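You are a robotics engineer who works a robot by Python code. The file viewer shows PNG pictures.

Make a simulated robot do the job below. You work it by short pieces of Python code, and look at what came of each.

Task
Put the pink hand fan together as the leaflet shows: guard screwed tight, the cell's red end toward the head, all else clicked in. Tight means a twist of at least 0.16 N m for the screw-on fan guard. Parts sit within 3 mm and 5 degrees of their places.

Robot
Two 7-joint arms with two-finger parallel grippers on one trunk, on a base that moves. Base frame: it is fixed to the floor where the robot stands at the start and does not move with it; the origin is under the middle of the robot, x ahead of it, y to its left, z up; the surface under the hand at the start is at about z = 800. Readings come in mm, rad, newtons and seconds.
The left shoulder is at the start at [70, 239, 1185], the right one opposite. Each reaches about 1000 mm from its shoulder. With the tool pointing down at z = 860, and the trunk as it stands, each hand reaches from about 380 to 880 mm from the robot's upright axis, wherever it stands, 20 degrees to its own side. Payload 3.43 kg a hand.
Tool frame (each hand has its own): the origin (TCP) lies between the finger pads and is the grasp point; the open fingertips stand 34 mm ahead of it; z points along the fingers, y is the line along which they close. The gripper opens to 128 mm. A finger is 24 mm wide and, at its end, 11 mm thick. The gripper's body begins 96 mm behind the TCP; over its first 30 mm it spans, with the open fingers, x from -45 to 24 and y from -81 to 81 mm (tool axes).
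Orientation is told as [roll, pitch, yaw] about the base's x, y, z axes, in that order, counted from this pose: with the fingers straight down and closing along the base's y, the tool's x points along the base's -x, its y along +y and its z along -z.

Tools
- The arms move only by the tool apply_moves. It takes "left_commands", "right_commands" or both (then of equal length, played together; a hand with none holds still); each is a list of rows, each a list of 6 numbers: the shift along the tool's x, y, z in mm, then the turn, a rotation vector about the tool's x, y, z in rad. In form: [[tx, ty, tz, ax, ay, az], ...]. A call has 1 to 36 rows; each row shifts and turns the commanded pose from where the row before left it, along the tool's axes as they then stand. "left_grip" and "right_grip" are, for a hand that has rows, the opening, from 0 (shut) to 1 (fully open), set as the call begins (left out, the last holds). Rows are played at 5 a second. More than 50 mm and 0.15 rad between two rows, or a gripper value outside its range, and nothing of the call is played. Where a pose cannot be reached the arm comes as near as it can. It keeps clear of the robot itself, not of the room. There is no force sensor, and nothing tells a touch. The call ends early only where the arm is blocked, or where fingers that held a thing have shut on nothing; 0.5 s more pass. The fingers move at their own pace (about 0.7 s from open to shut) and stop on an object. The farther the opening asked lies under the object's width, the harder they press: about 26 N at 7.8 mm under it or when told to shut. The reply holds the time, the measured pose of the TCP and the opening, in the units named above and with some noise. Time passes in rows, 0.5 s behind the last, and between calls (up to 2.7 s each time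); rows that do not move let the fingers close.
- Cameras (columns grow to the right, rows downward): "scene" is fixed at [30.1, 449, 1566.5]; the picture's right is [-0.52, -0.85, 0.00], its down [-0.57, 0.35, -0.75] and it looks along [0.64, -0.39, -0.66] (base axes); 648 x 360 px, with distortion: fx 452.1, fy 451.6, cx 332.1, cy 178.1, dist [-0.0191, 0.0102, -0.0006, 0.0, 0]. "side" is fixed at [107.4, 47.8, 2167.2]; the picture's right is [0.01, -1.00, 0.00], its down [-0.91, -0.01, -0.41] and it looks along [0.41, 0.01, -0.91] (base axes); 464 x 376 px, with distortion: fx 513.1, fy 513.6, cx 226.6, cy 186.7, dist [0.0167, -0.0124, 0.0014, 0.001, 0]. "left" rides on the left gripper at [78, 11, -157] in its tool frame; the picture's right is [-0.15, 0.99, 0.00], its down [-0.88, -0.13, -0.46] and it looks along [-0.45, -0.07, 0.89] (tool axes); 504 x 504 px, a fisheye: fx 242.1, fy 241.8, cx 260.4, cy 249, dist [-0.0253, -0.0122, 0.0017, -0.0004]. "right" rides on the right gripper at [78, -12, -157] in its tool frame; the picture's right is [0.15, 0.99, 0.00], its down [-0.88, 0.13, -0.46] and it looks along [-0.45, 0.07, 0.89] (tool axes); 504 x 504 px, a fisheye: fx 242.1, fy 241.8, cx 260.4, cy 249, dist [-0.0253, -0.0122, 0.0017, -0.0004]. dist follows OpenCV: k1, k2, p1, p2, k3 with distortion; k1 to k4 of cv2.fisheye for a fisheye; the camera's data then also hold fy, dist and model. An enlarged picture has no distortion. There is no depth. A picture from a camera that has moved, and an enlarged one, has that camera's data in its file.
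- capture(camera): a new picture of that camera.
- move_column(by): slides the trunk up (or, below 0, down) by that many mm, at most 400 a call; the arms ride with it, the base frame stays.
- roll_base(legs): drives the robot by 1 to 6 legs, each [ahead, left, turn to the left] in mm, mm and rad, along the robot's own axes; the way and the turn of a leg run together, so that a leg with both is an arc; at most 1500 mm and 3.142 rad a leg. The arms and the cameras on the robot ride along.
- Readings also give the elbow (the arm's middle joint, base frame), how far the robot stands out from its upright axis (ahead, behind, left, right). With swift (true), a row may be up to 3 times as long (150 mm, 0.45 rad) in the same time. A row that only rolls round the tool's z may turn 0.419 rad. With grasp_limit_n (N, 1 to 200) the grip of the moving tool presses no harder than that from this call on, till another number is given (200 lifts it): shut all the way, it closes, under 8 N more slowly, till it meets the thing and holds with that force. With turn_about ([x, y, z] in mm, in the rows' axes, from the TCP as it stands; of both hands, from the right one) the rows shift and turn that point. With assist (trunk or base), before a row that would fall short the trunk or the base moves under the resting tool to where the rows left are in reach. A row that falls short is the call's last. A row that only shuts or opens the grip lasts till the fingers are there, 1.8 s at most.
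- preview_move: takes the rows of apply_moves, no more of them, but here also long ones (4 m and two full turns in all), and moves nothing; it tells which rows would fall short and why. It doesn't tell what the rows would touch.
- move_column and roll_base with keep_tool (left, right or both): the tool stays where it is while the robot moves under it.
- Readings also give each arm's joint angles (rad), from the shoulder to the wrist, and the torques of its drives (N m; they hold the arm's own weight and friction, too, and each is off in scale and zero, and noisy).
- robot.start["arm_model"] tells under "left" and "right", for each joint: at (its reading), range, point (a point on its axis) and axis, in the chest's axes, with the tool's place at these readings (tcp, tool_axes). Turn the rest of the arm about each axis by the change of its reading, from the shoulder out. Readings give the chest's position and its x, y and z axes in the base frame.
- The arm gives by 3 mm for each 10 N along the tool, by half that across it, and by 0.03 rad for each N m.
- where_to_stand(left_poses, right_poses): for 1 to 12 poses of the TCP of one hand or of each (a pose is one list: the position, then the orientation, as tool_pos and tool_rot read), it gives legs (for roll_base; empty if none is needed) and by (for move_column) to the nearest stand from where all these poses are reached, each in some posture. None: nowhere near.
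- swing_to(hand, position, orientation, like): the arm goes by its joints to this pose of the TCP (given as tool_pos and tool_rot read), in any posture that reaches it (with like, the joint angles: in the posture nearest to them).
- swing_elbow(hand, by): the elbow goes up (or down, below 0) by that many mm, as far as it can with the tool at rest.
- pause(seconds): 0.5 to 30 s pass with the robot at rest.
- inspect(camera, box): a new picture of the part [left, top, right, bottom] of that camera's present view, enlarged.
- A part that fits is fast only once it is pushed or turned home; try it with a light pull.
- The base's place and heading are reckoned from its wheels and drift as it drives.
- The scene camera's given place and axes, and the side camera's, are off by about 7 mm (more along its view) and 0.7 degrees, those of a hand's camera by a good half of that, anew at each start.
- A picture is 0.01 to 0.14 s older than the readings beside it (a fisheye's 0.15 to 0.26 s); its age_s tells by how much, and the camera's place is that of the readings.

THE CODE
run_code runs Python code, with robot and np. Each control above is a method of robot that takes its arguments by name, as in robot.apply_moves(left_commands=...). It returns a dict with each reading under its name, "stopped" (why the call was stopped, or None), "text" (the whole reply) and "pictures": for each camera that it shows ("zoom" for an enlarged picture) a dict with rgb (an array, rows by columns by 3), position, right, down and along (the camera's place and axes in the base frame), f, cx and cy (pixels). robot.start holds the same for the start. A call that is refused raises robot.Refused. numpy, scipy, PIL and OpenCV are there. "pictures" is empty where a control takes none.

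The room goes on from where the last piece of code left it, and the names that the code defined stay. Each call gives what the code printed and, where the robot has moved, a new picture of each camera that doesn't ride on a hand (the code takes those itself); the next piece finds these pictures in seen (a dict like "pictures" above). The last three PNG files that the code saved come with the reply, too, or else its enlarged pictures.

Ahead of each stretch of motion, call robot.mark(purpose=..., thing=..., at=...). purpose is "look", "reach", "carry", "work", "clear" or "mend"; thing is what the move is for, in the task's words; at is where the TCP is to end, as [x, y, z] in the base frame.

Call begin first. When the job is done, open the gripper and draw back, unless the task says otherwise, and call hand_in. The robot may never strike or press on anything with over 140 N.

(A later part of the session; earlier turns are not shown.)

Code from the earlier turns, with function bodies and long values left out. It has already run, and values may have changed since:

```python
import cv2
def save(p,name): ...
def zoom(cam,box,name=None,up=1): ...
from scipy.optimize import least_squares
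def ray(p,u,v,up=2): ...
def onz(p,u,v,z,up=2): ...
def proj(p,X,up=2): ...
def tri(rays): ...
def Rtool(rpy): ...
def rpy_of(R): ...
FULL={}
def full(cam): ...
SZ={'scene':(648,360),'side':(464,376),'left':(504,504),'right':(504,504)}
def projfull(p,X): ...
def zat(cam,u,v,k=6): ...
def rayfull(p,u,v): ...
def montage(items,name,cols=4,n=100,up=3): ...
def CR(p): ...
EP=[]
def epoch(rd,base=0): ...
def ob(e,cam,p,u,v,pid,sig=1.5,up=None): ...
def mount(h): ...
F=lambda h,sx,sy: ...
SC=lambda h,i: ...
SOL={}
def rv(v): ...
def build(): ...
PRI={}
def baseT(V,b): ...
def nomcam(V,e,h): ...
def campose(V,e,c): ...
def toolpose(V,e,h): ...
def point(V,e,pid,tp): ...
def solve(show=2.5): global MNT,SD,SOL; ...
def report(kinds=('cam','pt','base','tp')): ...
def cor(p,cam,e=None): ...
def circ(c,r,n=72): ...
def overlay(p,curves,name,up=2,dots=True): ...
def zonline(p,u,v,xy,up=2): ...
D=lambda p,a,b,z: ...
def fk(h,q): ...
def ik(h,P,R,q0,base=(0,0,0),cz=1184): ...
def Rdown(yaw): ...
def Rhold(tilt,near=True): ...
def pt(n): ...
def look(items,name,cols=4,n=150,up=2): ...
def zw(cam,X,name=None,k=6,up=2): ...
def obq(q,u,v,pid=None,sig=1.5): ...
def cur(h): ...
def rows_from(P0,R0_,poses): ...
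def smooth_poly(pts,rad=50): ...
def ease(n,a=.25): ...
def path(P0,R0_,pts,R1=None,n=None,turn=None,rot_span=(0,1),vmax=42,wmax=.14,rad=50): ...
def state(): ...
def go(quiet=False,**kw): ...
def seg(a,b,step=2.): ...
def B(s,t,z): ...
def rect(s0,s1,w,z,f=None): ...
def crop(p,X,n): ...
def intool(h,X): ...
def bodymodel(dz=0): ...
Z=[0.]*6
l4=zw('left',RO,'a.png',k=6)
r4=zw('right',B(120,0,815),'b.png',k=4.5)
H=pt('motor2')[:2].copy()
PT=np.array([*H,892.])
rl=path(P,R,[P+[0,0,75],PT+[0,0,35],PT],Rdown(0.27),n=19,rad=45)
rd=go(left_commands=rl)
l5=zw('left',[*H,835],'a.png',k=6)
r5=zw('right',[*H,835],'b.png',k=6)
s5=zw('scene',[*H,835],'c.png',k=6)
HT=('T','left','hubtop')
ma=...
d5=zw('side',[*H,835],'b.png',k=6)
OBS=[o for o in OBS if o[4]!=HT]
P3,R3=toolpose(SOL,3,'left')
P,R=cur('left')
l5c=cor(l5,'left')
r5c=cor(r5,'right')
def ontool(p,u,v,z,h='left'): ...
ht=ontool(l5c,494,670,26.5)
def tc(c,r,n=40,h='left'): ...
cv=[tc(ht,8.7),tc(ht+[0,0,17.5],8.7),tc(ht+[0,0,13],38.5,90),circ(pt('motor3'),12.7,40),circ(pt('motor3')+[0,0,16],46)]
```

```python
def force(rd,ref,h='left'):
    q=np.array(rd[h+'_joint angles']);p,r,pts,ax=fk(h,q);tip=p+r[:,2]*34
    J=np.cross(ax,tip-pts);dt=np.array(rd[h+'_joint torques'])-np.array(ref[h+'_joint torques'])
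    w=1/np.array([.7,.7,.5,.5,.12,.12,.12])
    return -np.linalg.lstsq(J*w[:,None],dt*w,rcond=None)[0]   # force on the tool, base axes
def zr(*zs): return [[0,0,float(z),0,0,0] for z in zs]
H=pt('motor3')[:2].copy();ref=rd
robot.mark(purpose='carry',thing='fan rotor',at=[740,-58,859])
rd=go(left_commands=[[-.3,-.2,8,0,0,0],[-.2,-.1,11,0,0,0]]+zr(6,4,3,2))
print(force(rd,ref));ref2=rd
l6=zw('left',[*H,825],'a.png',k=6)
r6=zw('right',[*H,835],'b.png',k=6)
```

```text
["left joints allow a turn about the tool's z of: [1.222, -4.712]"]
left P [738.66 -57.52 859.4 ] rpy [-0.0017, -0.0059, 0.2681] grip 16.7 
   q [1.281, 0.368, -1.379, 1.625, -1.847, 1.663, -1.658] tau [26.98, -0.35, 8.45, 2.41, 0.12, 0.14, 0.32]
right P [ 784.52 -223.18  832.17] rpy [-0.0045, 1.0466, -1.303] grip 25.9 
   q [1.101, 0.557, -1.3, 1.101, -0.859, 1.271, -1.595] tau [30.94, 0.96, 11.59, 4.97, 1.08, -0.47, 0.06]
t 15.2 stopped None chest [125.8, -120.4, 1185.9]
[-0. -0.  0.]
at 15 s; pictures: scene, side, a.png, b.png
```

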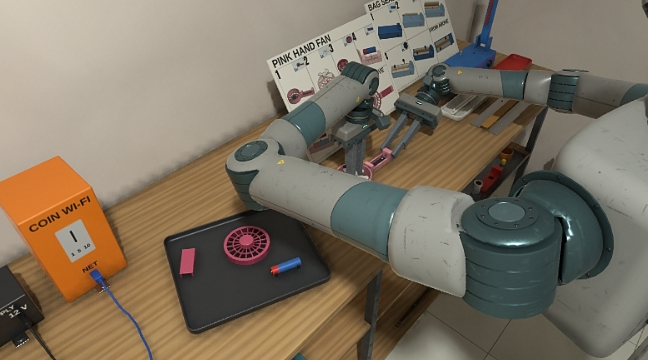

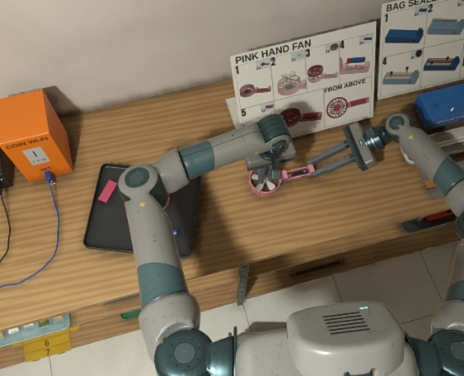

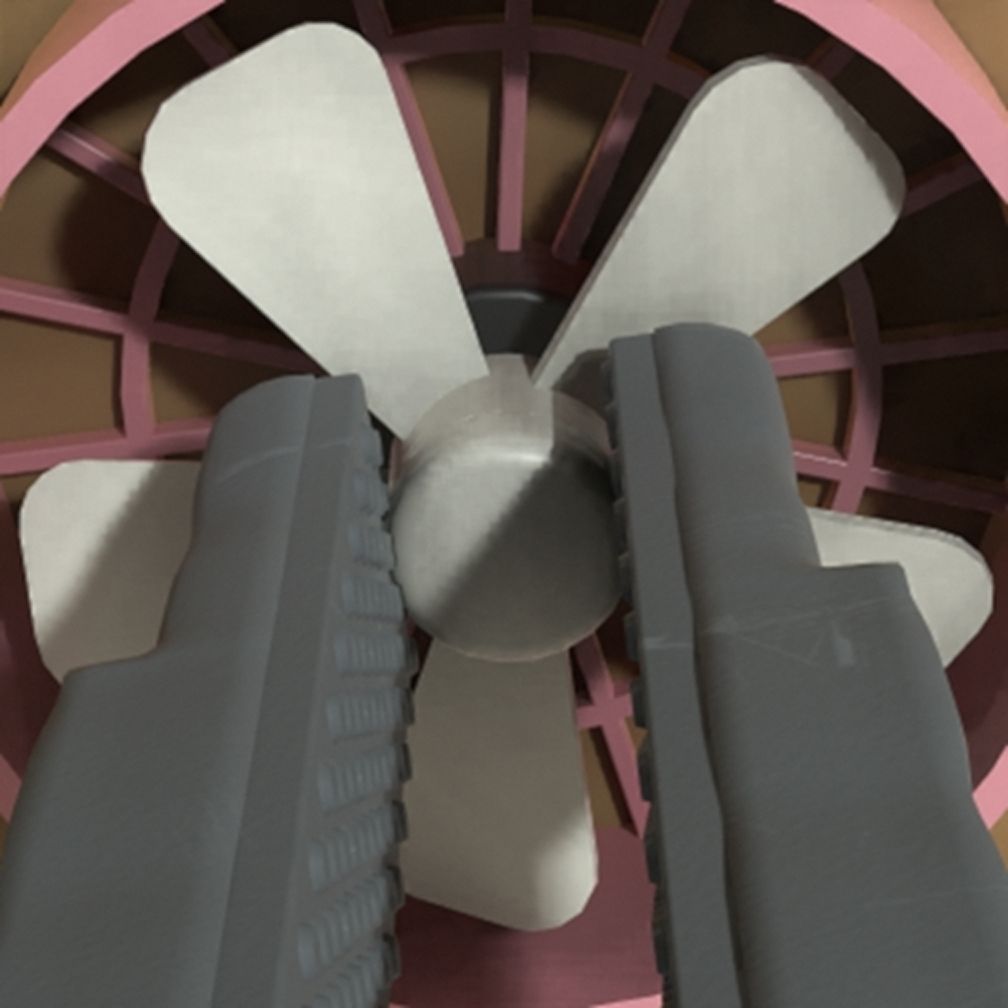

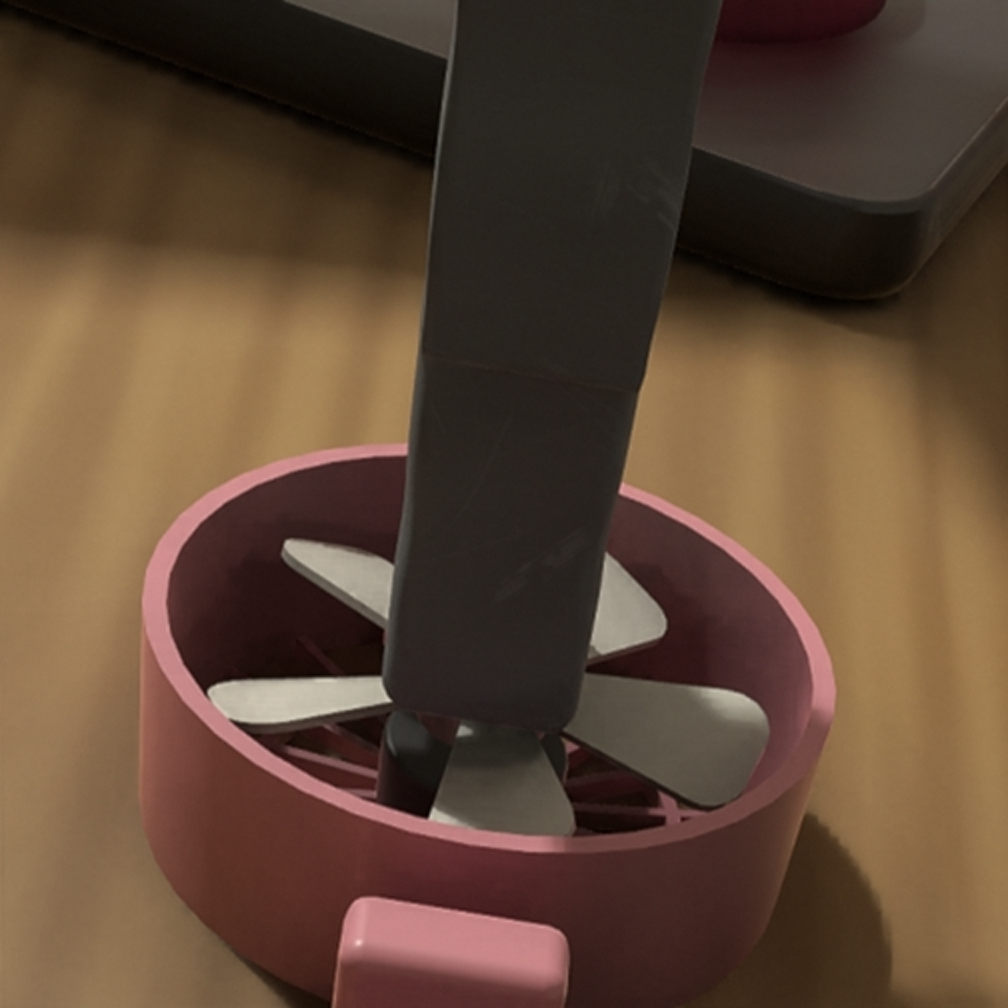

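```python
_f=force
def force(rd,ref,h='left'): return _f(rd,ref,h)*1000
robot.mark(purpose='work',thing='fan rotor',at=[740,-58,856])
rd=go(left_commands=zr(2.5,2,2,2))
print(force(rd,ref2))
l7=zw('left',[*H,825],'a.png',k=6)
r7=zw('right',[*H,835],'b.png',k=6)
```

```text
["left joints allow a turn about the tool's z of: [1.222, -4.712]"]
left P [739.42 -57.81 856.61] rpy [-0.0027, -0.0072, 0.2657] grip 16.7 
   q [1.278, 0.368, -1.381, 1.62, -1.852, 1.656, -1.665] tau [21.08, 1.99, 5.02, 0.87, -0.17, 0.3, 0.33]
right P [ 782.68 -223.54  831.94] rpy [-0.0038, 1.0472, -1.3047] grip 25.9 
   q [1.101, 0.557, -1.3, 1.1, -0.859, 1.269, -1.597] tau [31.18, 1.18, 12.17, 4.56, 1.33, -0.05, -0.12]
t 16.2 stopped None chest [124.3, -120.2, 1185.2]
[-1.06 -1.11 10.72]
at 16 s; pictures: scene, side, a.png, b.png
```

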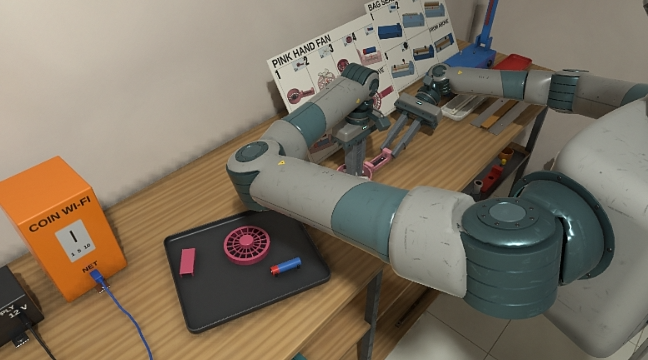

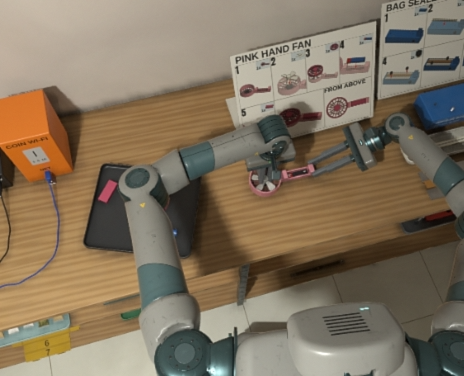

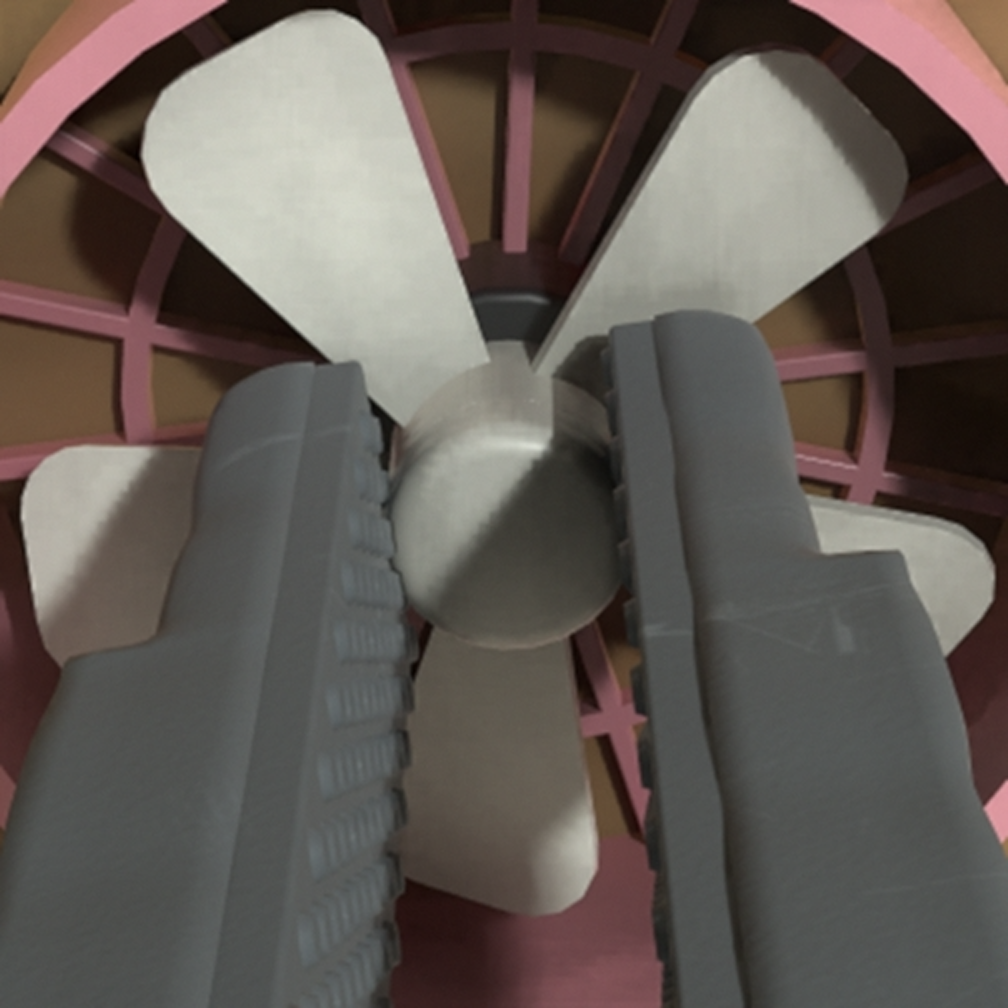

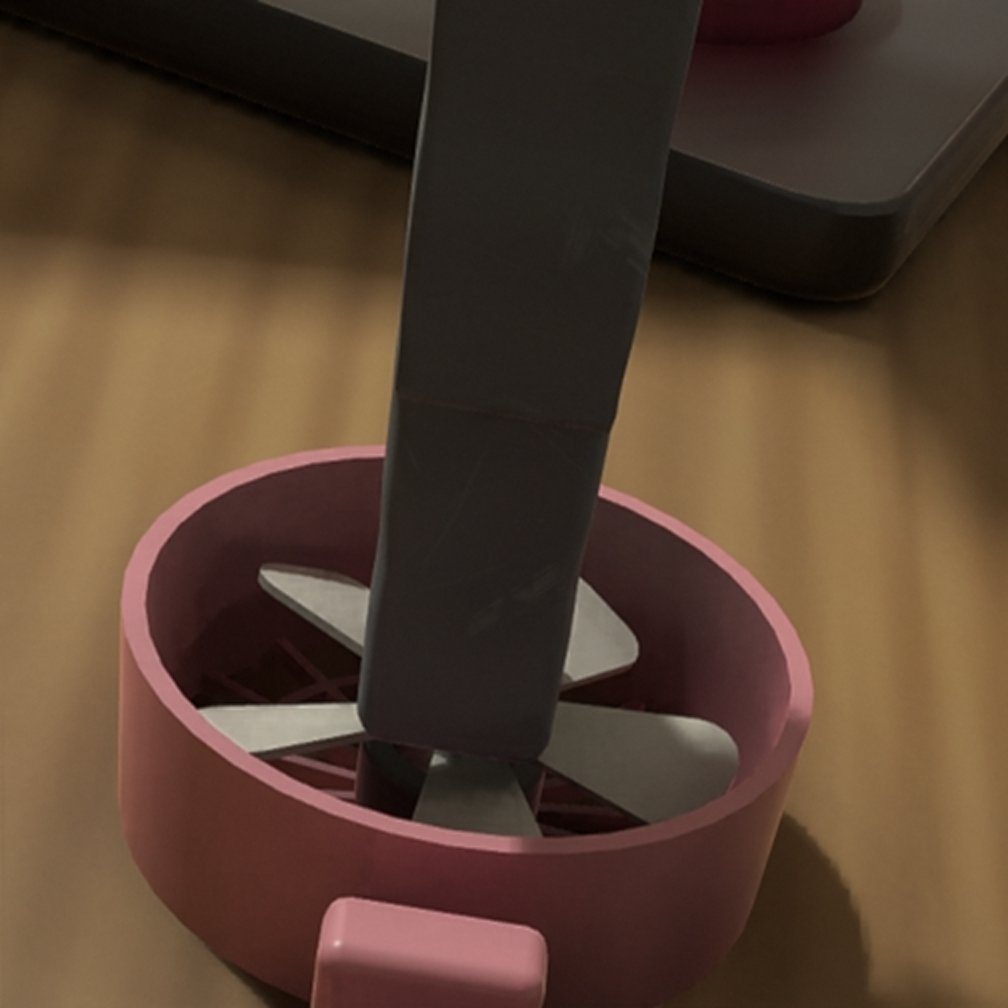

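```python
BOXR=None
def zfix(cam,box,name=None,up=2):
    p=zoom(cam,box,name,up);p['cam']=cam;p['e']=len(EP)-1;return p
def boxat(cam,X,k=6):
    u,v=projfull(cor(FULL[cam],cam),X);W,Hh=SZ[cam];w,h=round(W/k),round(Hh/k);l,t=int(u-w/2),int(v-h/2);return [l,t,l+w,t+h]
BOXR=boxat('right',B(15,0,822));BOXL=boxat('left',[*H,825])
r7=zfix('right',BOXR);l7=zfix('left',BOXL)
rd=go(left_commands=zr(2,2))
print(force(rd,ref2))
l8=zfix('left',BOXL,'a.png');r8=zfix('right',BOXR,'b.png')
def gray(p): return cv2.GaussianBlur(cv2.cvtColor(np.asarray(p['rgb']).astype(np.uint8),cv2.COLOR_RGB2GRAY).astype(np.float32),(0,0),.8)
def shift(p,q,box,m=25):
    l,t,r,b=[int(v/2) for v in box];A=gray(p)[t:b,l:r];G_=np.pad(gray(q),m,mode='edge');C=cv2.matchTemplate(G_[t:b+2*m,l:r+2*m],A,cv2.TM_CCOEFF_NORMED)
    y,x=np.unravel_index(C.argmax(),C.shape);s=lambda a,b,c:.5*(a-c)/(a-2*b+c)
    dx=s(*C[y,x-1:x+2]) if 0<x<2*m else 0;dy=s(*C[y-1:y+2,x]) if 0<y<2*m else 0
    return np.round([2*(x+dx-m),2*(y+dy-m),C.max()],2)
print('motor',shift(l7,l8,(470,200,560,320)),'hub',shift(l7,l8,(430,380,590,660)))
```

```text
["left joints allow a turn about the tool's z of: [1.222, -4.887]"]
left P [738.64 -58.43 856.05] rpy [-0.0054, -0.0098, 0.2642] grip 16.7 
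   q [1.278, 0.368, -1.381, 1.62, -1.852, 1.655, -1.667] tau [17.8, 2.03, 2.64, -0.33, -0.34, 0.05, 0.33]
right P [ 782.49 -223.61  831.91] rpy [-0.0034, 1.0479, -1.3056] grip 25.9 
   q [1.1, 0.555, -1.3, 1.098, -0.859, 1.271, -1.599] tau [32.04, 1.35, 10.9, 5.54, 1.26, -0.19, 0.2]
t 17.0 stopped None chest [125.2, -119.9, 1185.1]
[-2.19 -0.48 17.92]
motor [ 0.98 -0.5   0.99] hub [0.65 0.72 1.  ]
at 17 s; pictures: scene, side, a.png, b.png
```

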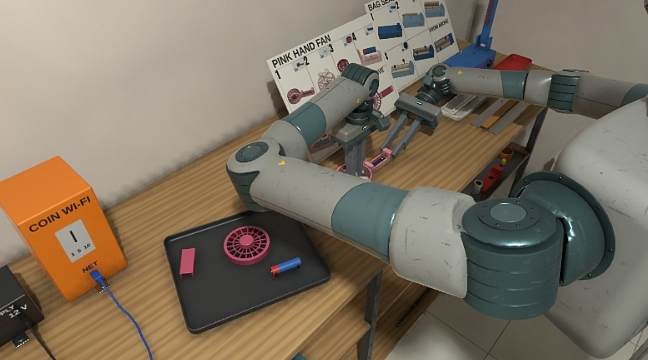

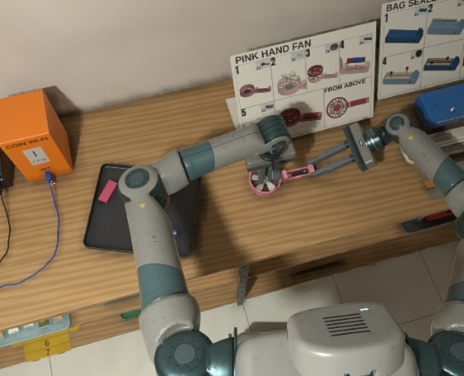

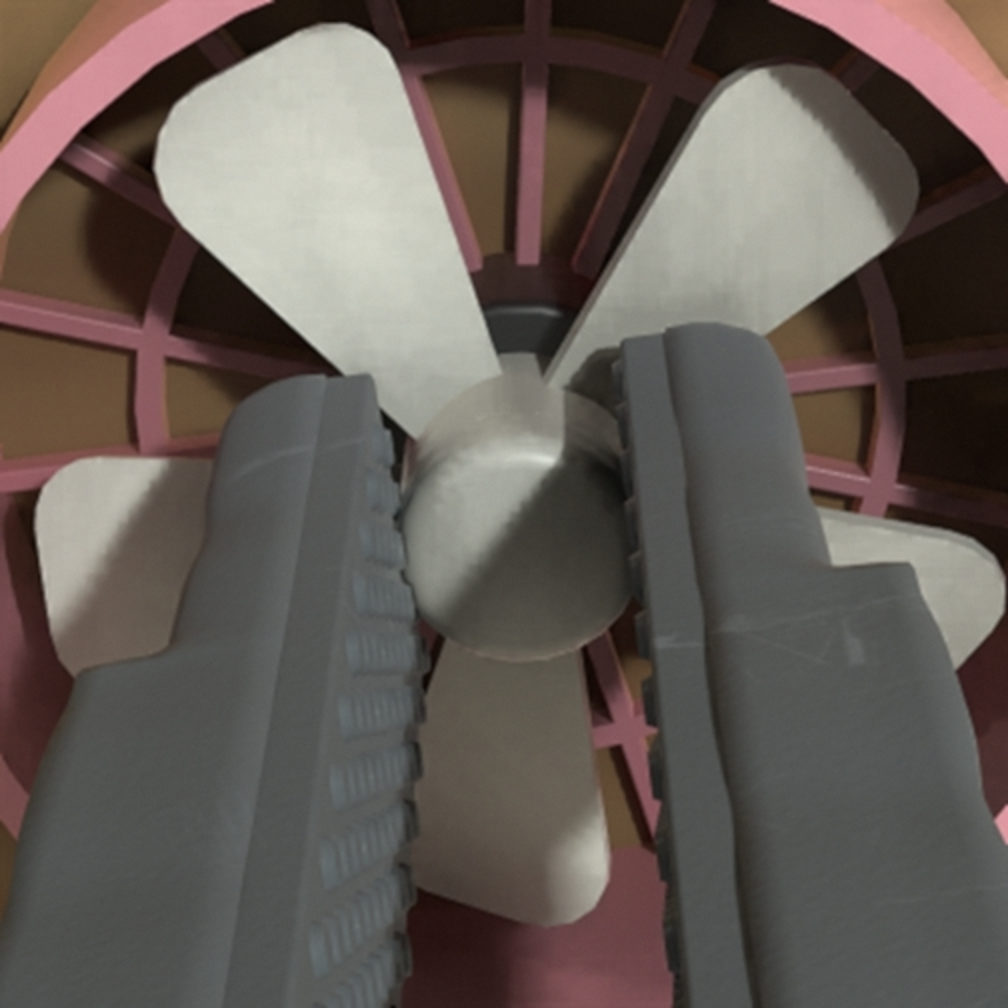

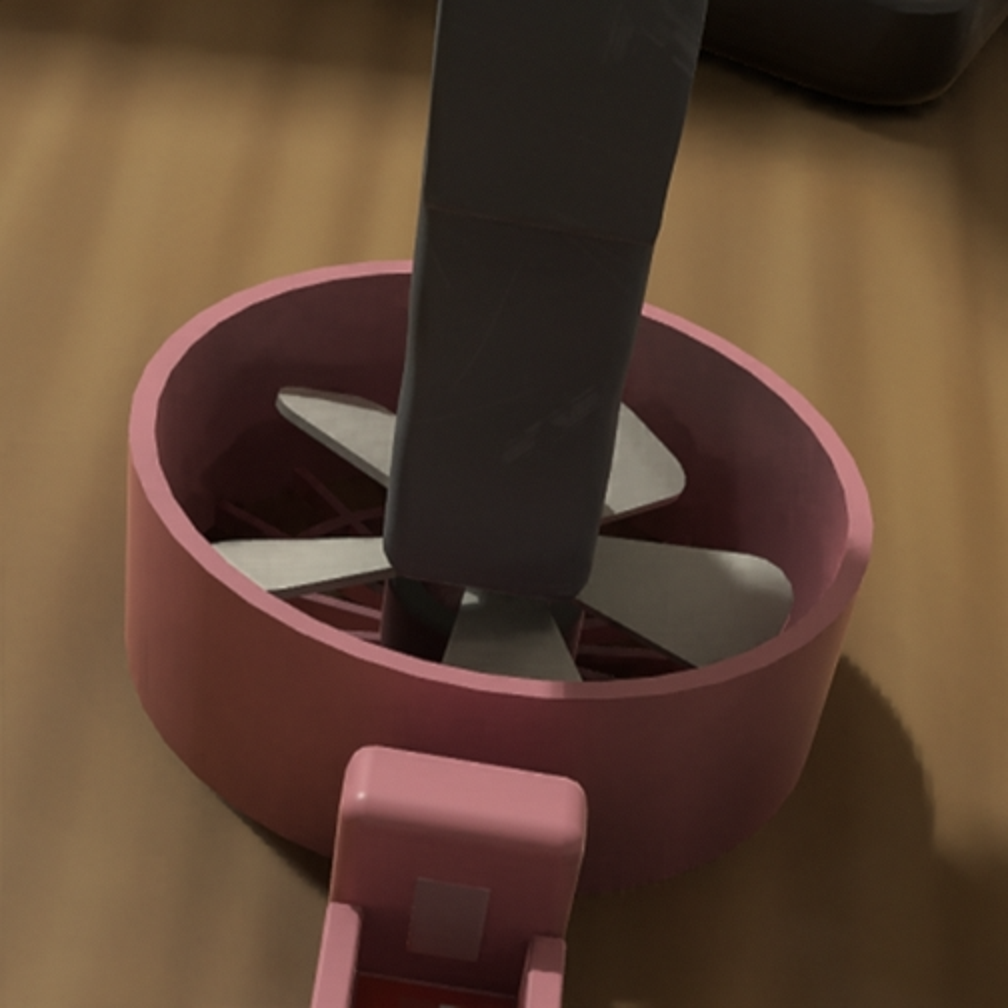

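```python
robot.mark(purpose='work',thing='fan rotor',at=[740,-58,859])
rd=go(left_commands=zr(-5,-4.5,-2,-1.2))
print(force(rd,ref2))
l9=zfix('left',BOXL,'a.png');r9=zfix('right',BOXR,'b.png')
print('motor',shift(l8,l9,(470,200,560,320)),'hub',shift(l8,l9,(430,380,590,660)))
print('rim',shift(r8,r9,(110,300,230,500)),'blade',shift(r8,r9,(260,370,370,470)),'tray',shift(r8,r9,(800,0,1000,130)))
```

```text
["left joints allow a turn about the tool's z of: [1.222, -4.712]"]
left P [737.83 -56.85 858.21] rpy [0.0033, -0.0043, 0.2665] grip 16.7 
   q [1.283, 0.368, -1.382, 1.625, -1.847, 1.663, -1.658] tau [29.45, 0.34, 9.56, 2.27, 0.28, 0.61, 0.33]
right P [ 782.43 -222.39  831.87] rpy [-0.0013, 1.0576, -1.2993] grip 25.9 
   q [1.098, 0.557, -1.297, 1.101, -0.852, 1.272, -1.6] tau [29.91, 3.09, 11.04, 4.45, 0.39, -0.73, 0.05]
t 18.1 stopped None chest [126.7, -121.0, 1185.2]
[ 1.08 -1.54 -4.66]
motor [-0.31 -0.16  0.97] hub [-0.29 -0.29  1.  ]
rim [-0.1   0.47  1.  ] blade [-0.94  0.76  1.  ] tray [-1.36 20.64  1.  ]
at 18 s; pictures: scene, side, a.png, b.png
```

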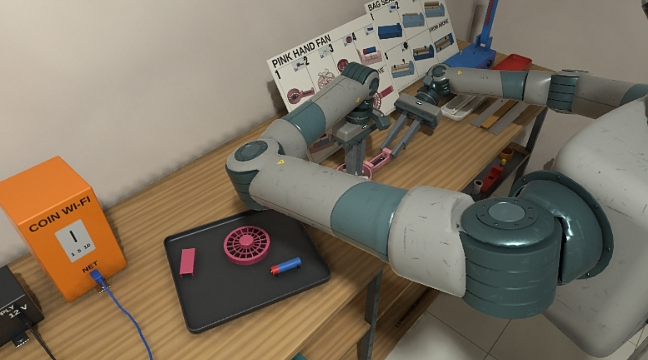

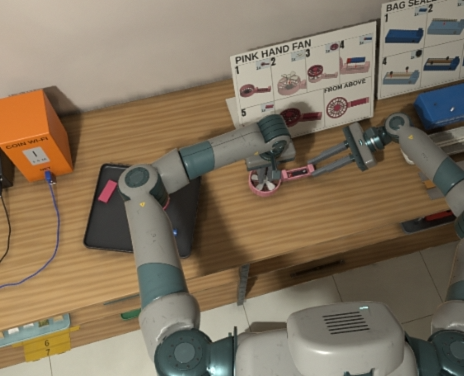

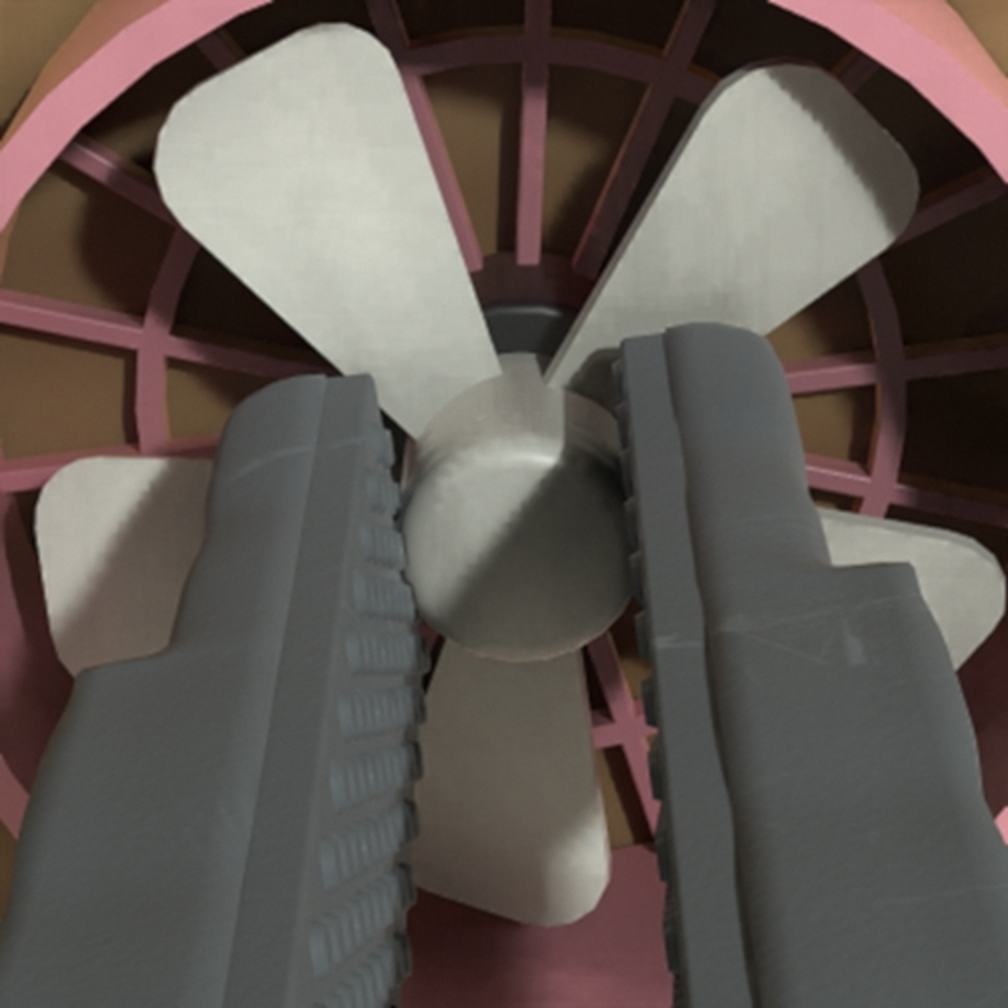

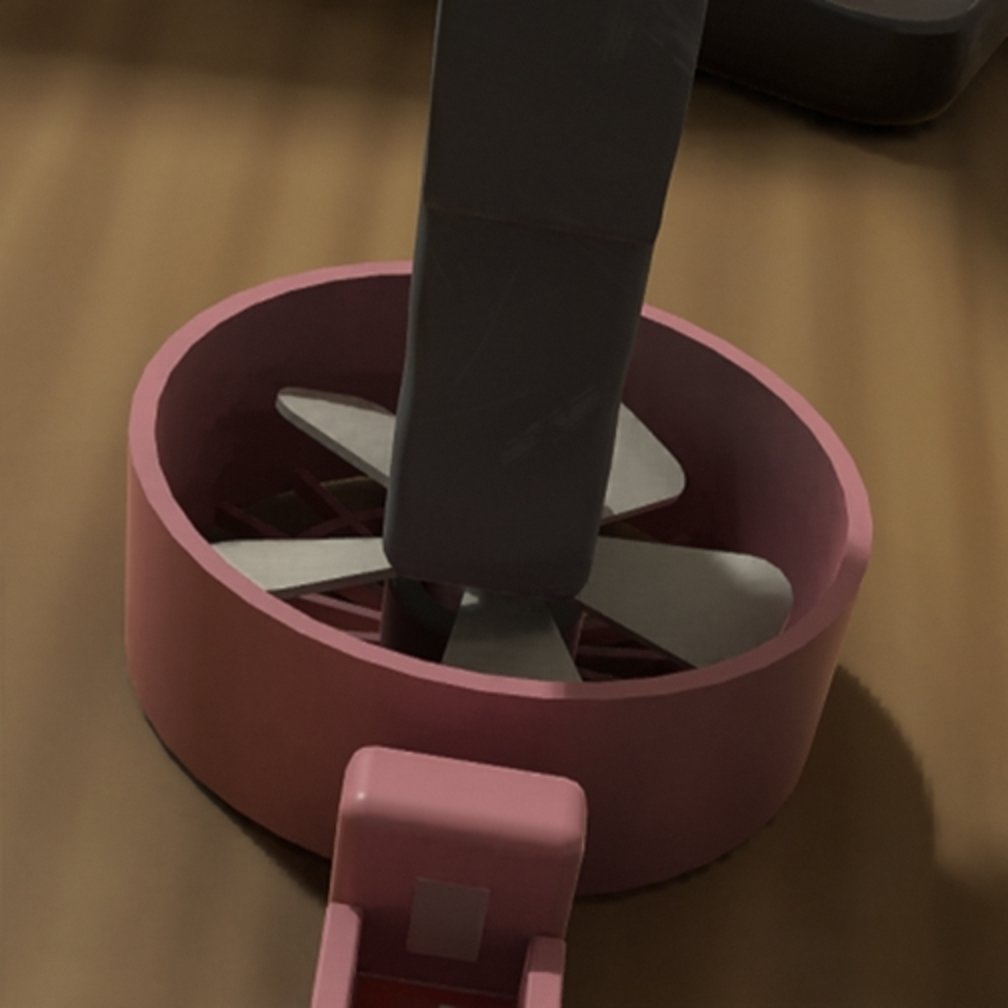

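```python
rd=go(left_commands=zr(1.8,1.4),quiet=True)
G=pt('knob').copy();PG=G+[0,0,34+18]
P,R=cur('left');yawG=np.radians(156.5)
rl=[Z]+path(P,R,[P+[0,0,75],PG+[0,0,50],PG],Rdown(yawG),turn=yawG-rpy_of(R)[2],rot_span=(.04,.98),wmax=.148,rad=45)
print(len(rl),robot.preview_move(left_commands=rl)['text'])
robot.mark(purpose='reach',thing='fan guard',at=PG.round().tolist())
rd=go(left_commands=rl,left_grip=48/128)
print('want',PG,yawG)
l10=zw('left',G,'a.png',k=4)
r10=zfix('right',BOXR,'b.png')
r10c=zw('right',G,'c.png')
```

```text
["left joints allow a turn about the tool's z of: [1.222, -4.712]"]
24 every row is in reach
["left joints allow a turn about the tool's z of: [3.316, -2.618]"]
left P [674.61 268.95 880.66] rpy [-0.0026, -0.0052, 2.7354] grip 47.3 
   q [1.159, 1.058, -1.197, 1.885, -1.761, 1.644, 0.377] tau [19.52, 5.94, 8.6, 2.2, 0.11, 0.13, 0.37]
right P [ 782.09 -220.94  833.04] rpy [-0.001, 1.0491, -1.3011] grip 25.9 
   q [1.1, 0.559, -1.3, 1.103, -0.859, 1.269, -1.597] tau [31.96, 0.93, 12.14, 5.48, 1.27, -0.4, -0.05]
t 25.0 stopped None chest [126.1, -118.2, 1185.6]
want [678.04 267.23 879.19] 2.731440279371126
at 25 s; pictures: scene, side, a.png, b.png, c.png
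```

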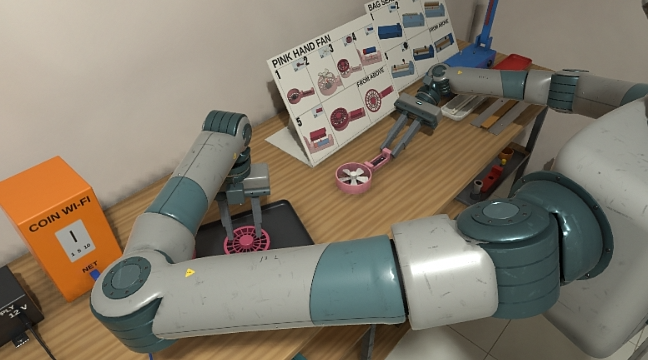

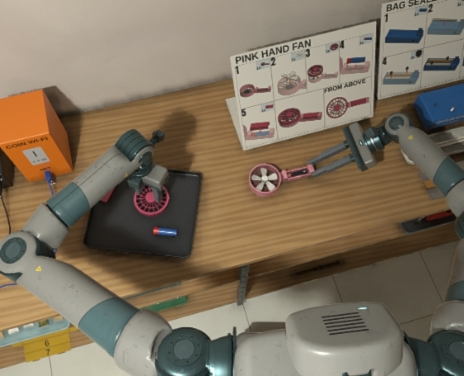

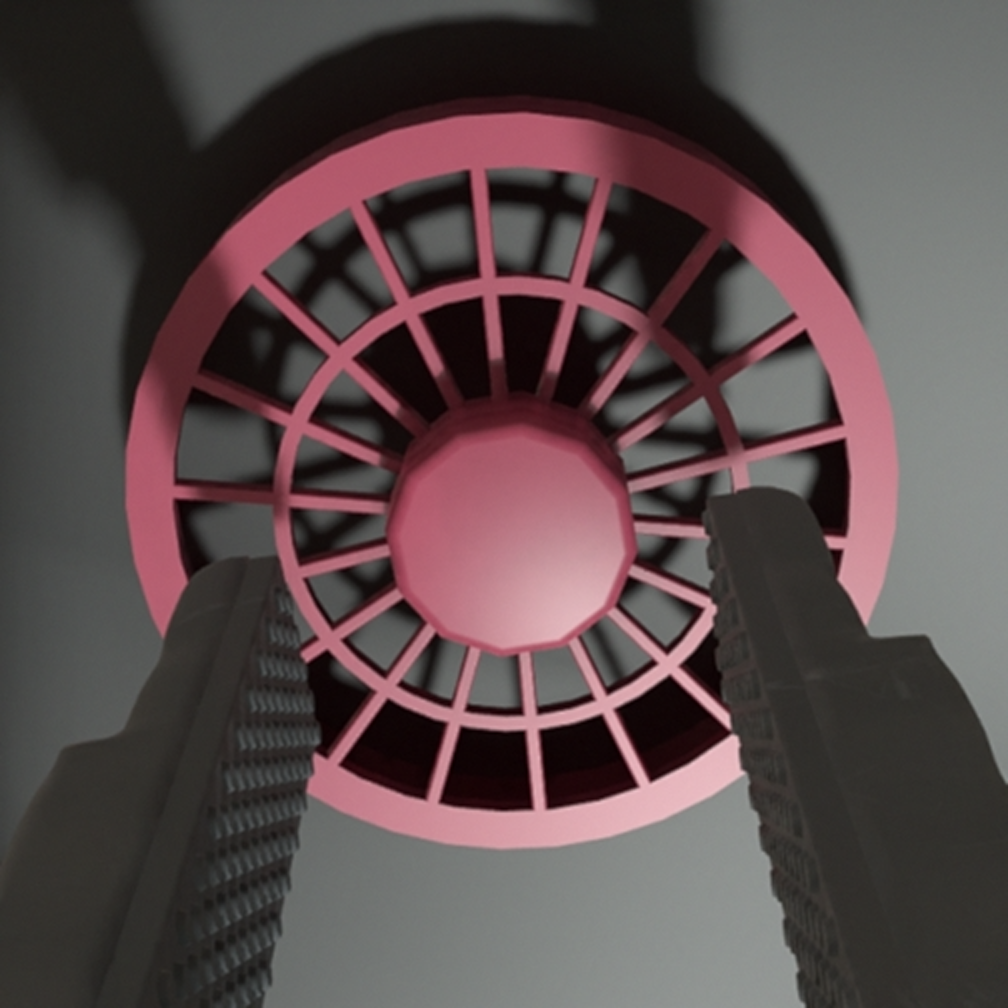

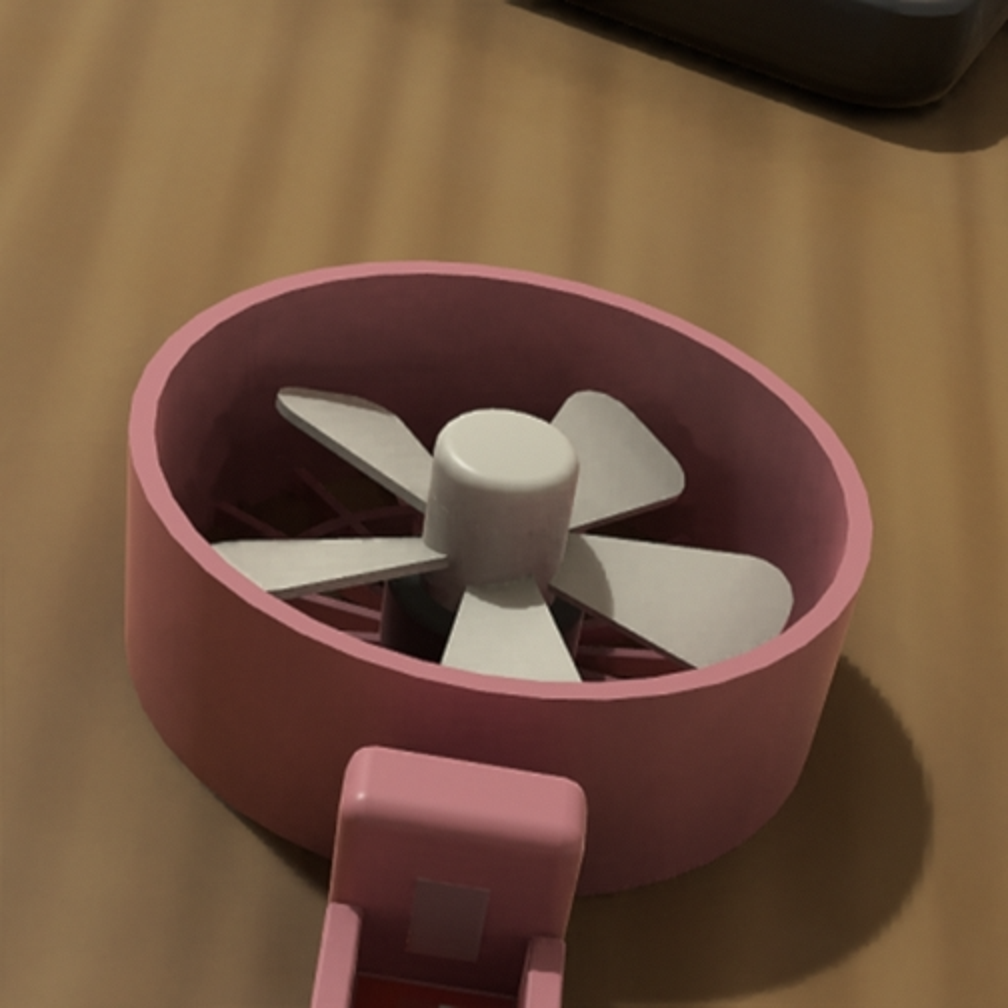

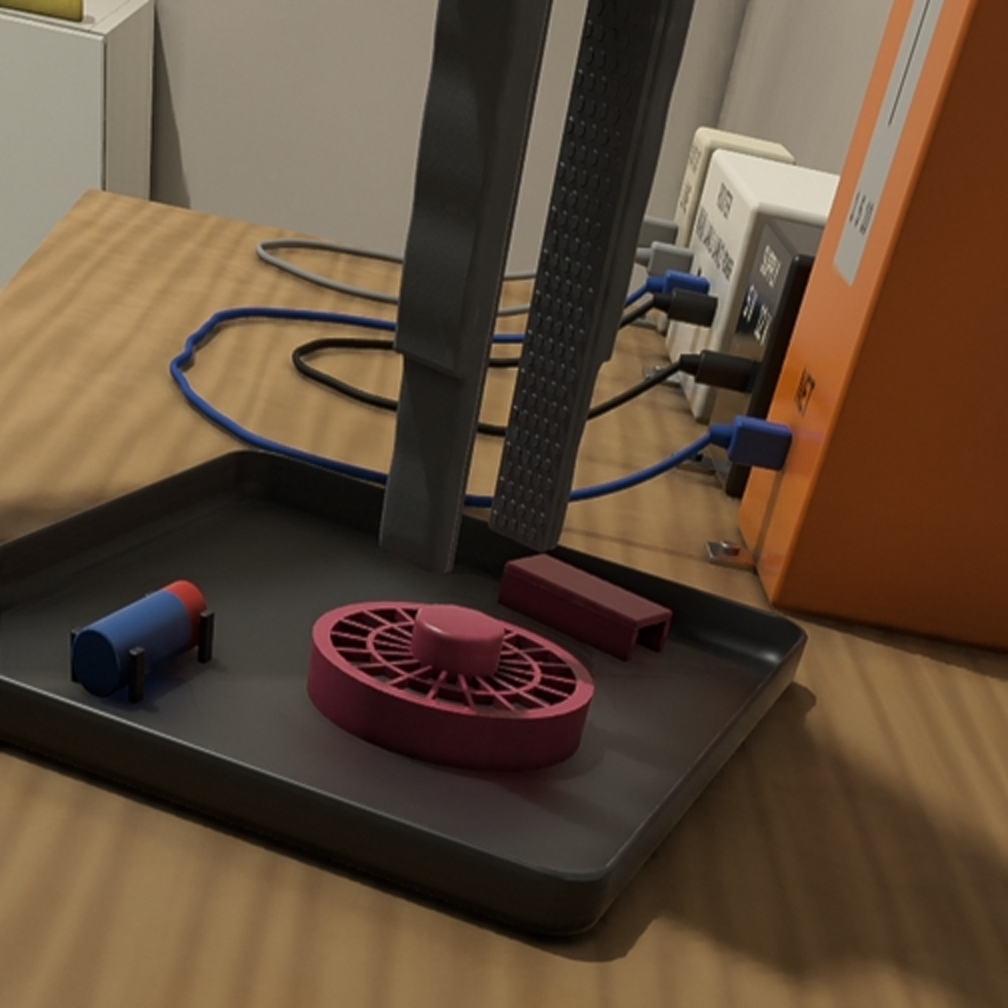

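```python
from scipy.ndimage import map_coordinates
def edgefit(p,curve_fn,x0,search=5,iters=4,mask=None,minmag=3.,pri=None):
    "fit params of 3D curves to colour edges; p may be a list of (picture,curve_fn)"
    views=p if isinstance(p,list) else [(p,curve_fn)]
    ims=[cv2.GaussianBlur(np.asarray(q['rgb']).astype(np.float32),(0,0),.8) for q,_ in views]
    x=np.array(x0,float)
    for it in range(iters):
        T=[]
        for (q,fn),im in zip(views,ims):
            X,dX=fn(x);uv=proj(q,X,1);t=proj(q,X+dX*.1,1)-uv;t/=np.linalg.norm(t,axis=1)[:,None];nn=np.c_[-t[:,1],t[:,0]]
            sr=max(2.,search/(1+it*.7));s=np.arange(-sr,sr+.01,.25);pts=uv[:,None]+s[None,:,None]*nn[:,None]
            v=np.stack([map_coordinates(im[...,c],[pts[...,1],pts[...,0]],order=3,mode='nearest') for c in range(3)],-1)
            g=np.linalg.norm(np.gradient(v,axis=1),axis=2)*4;k=g.argmax(1);Hh,W=im.shape[:2]
            ok=(g.max(1)>minmag)&(k>0)&(k<len(s)-1)&(uv[:,0]>3)&(uv[:,1]>3)&(uv[:,0]<W-4)&(uv[:,1]<Hh-4)
            T.append((pts[np.arange(len(k)),k],nn,ok))
        def f(x):
            r=[((proj(q,fn(x)[0],1)-t)*nn).sum(1)[ok] for (q,fn),(t,nn,ok) in zip(views,T)]
            if pri is not None: r.append((x-np.array(x0))/np.array(pri)*.5)
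            return np.concatenate(r)
        s_=least_squares(f,x,loss='cauchy',f_scale=.5);x=s_.x
    return x,round(float(np.median(np.abs(s_.fun))),2),len(s_.fun)
def arc(c,r,a0=0,a1=360,n=90,R=np.eye(3)):
    t=np.radians(np.linspace(a0,a1,n));return np.array(c)+r*np.stack([np.cos(t),np.sin(t),0*t],1)@R.T,np.stack([-np.sin(t),np.cos(t),0*t],1)@R.T
def cat(*A): return np.vstack([a[0] for a in A]),np.vstack([a[1] for a in A])
obq(l10,511.7,539.7,'knob',2);obq(l10,278,556,F('left',1,-1),3);obq(l10,706,497,F('left',1,1),3)
obq(r10c,459,622,'knob',2);obq(r10c,489,531,F('left',-1,-1),2);obq(r10c,541,550,F('left',1,-1),3)
ma=look([('scene',F('left',-1,-1)),('scene','knob'),('left','c3'),('left','c4'),('left','c1'),('left','c2'),('scene','minus3'),('side','minus3'),('left','minus3'),('left','plus3'),('right','plus3'),('right',SC('left',-2))],'a.png',n=100,up=3)
s10=zw('scene',B(50,0,820),'b.png');d10=zw('side',B(50,0,820));l10h=zw('left',B(30,0,820),'c.png')
```

```text
scene ('F', 'left', -1, -1) [151.7 150.5]
scene knob [451.6 151.1]
left c3 [752.5 153.5]
left c4 [1051.8  153.8]
left c1 [151.1 453.3]
left c2 [451.1 452.2]
scene minus3 [753.9 452.9]
side minus3 [1052.9  453.6]
left minus3 [2008.7 -938. ]
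left plus3 [1226.9  105. ]
right plus3 [752.2 752.4]
right ('S', 'left', -2) [1051.9  751.4]
at 25 s; pictures: a.png, b.png, c.png
```

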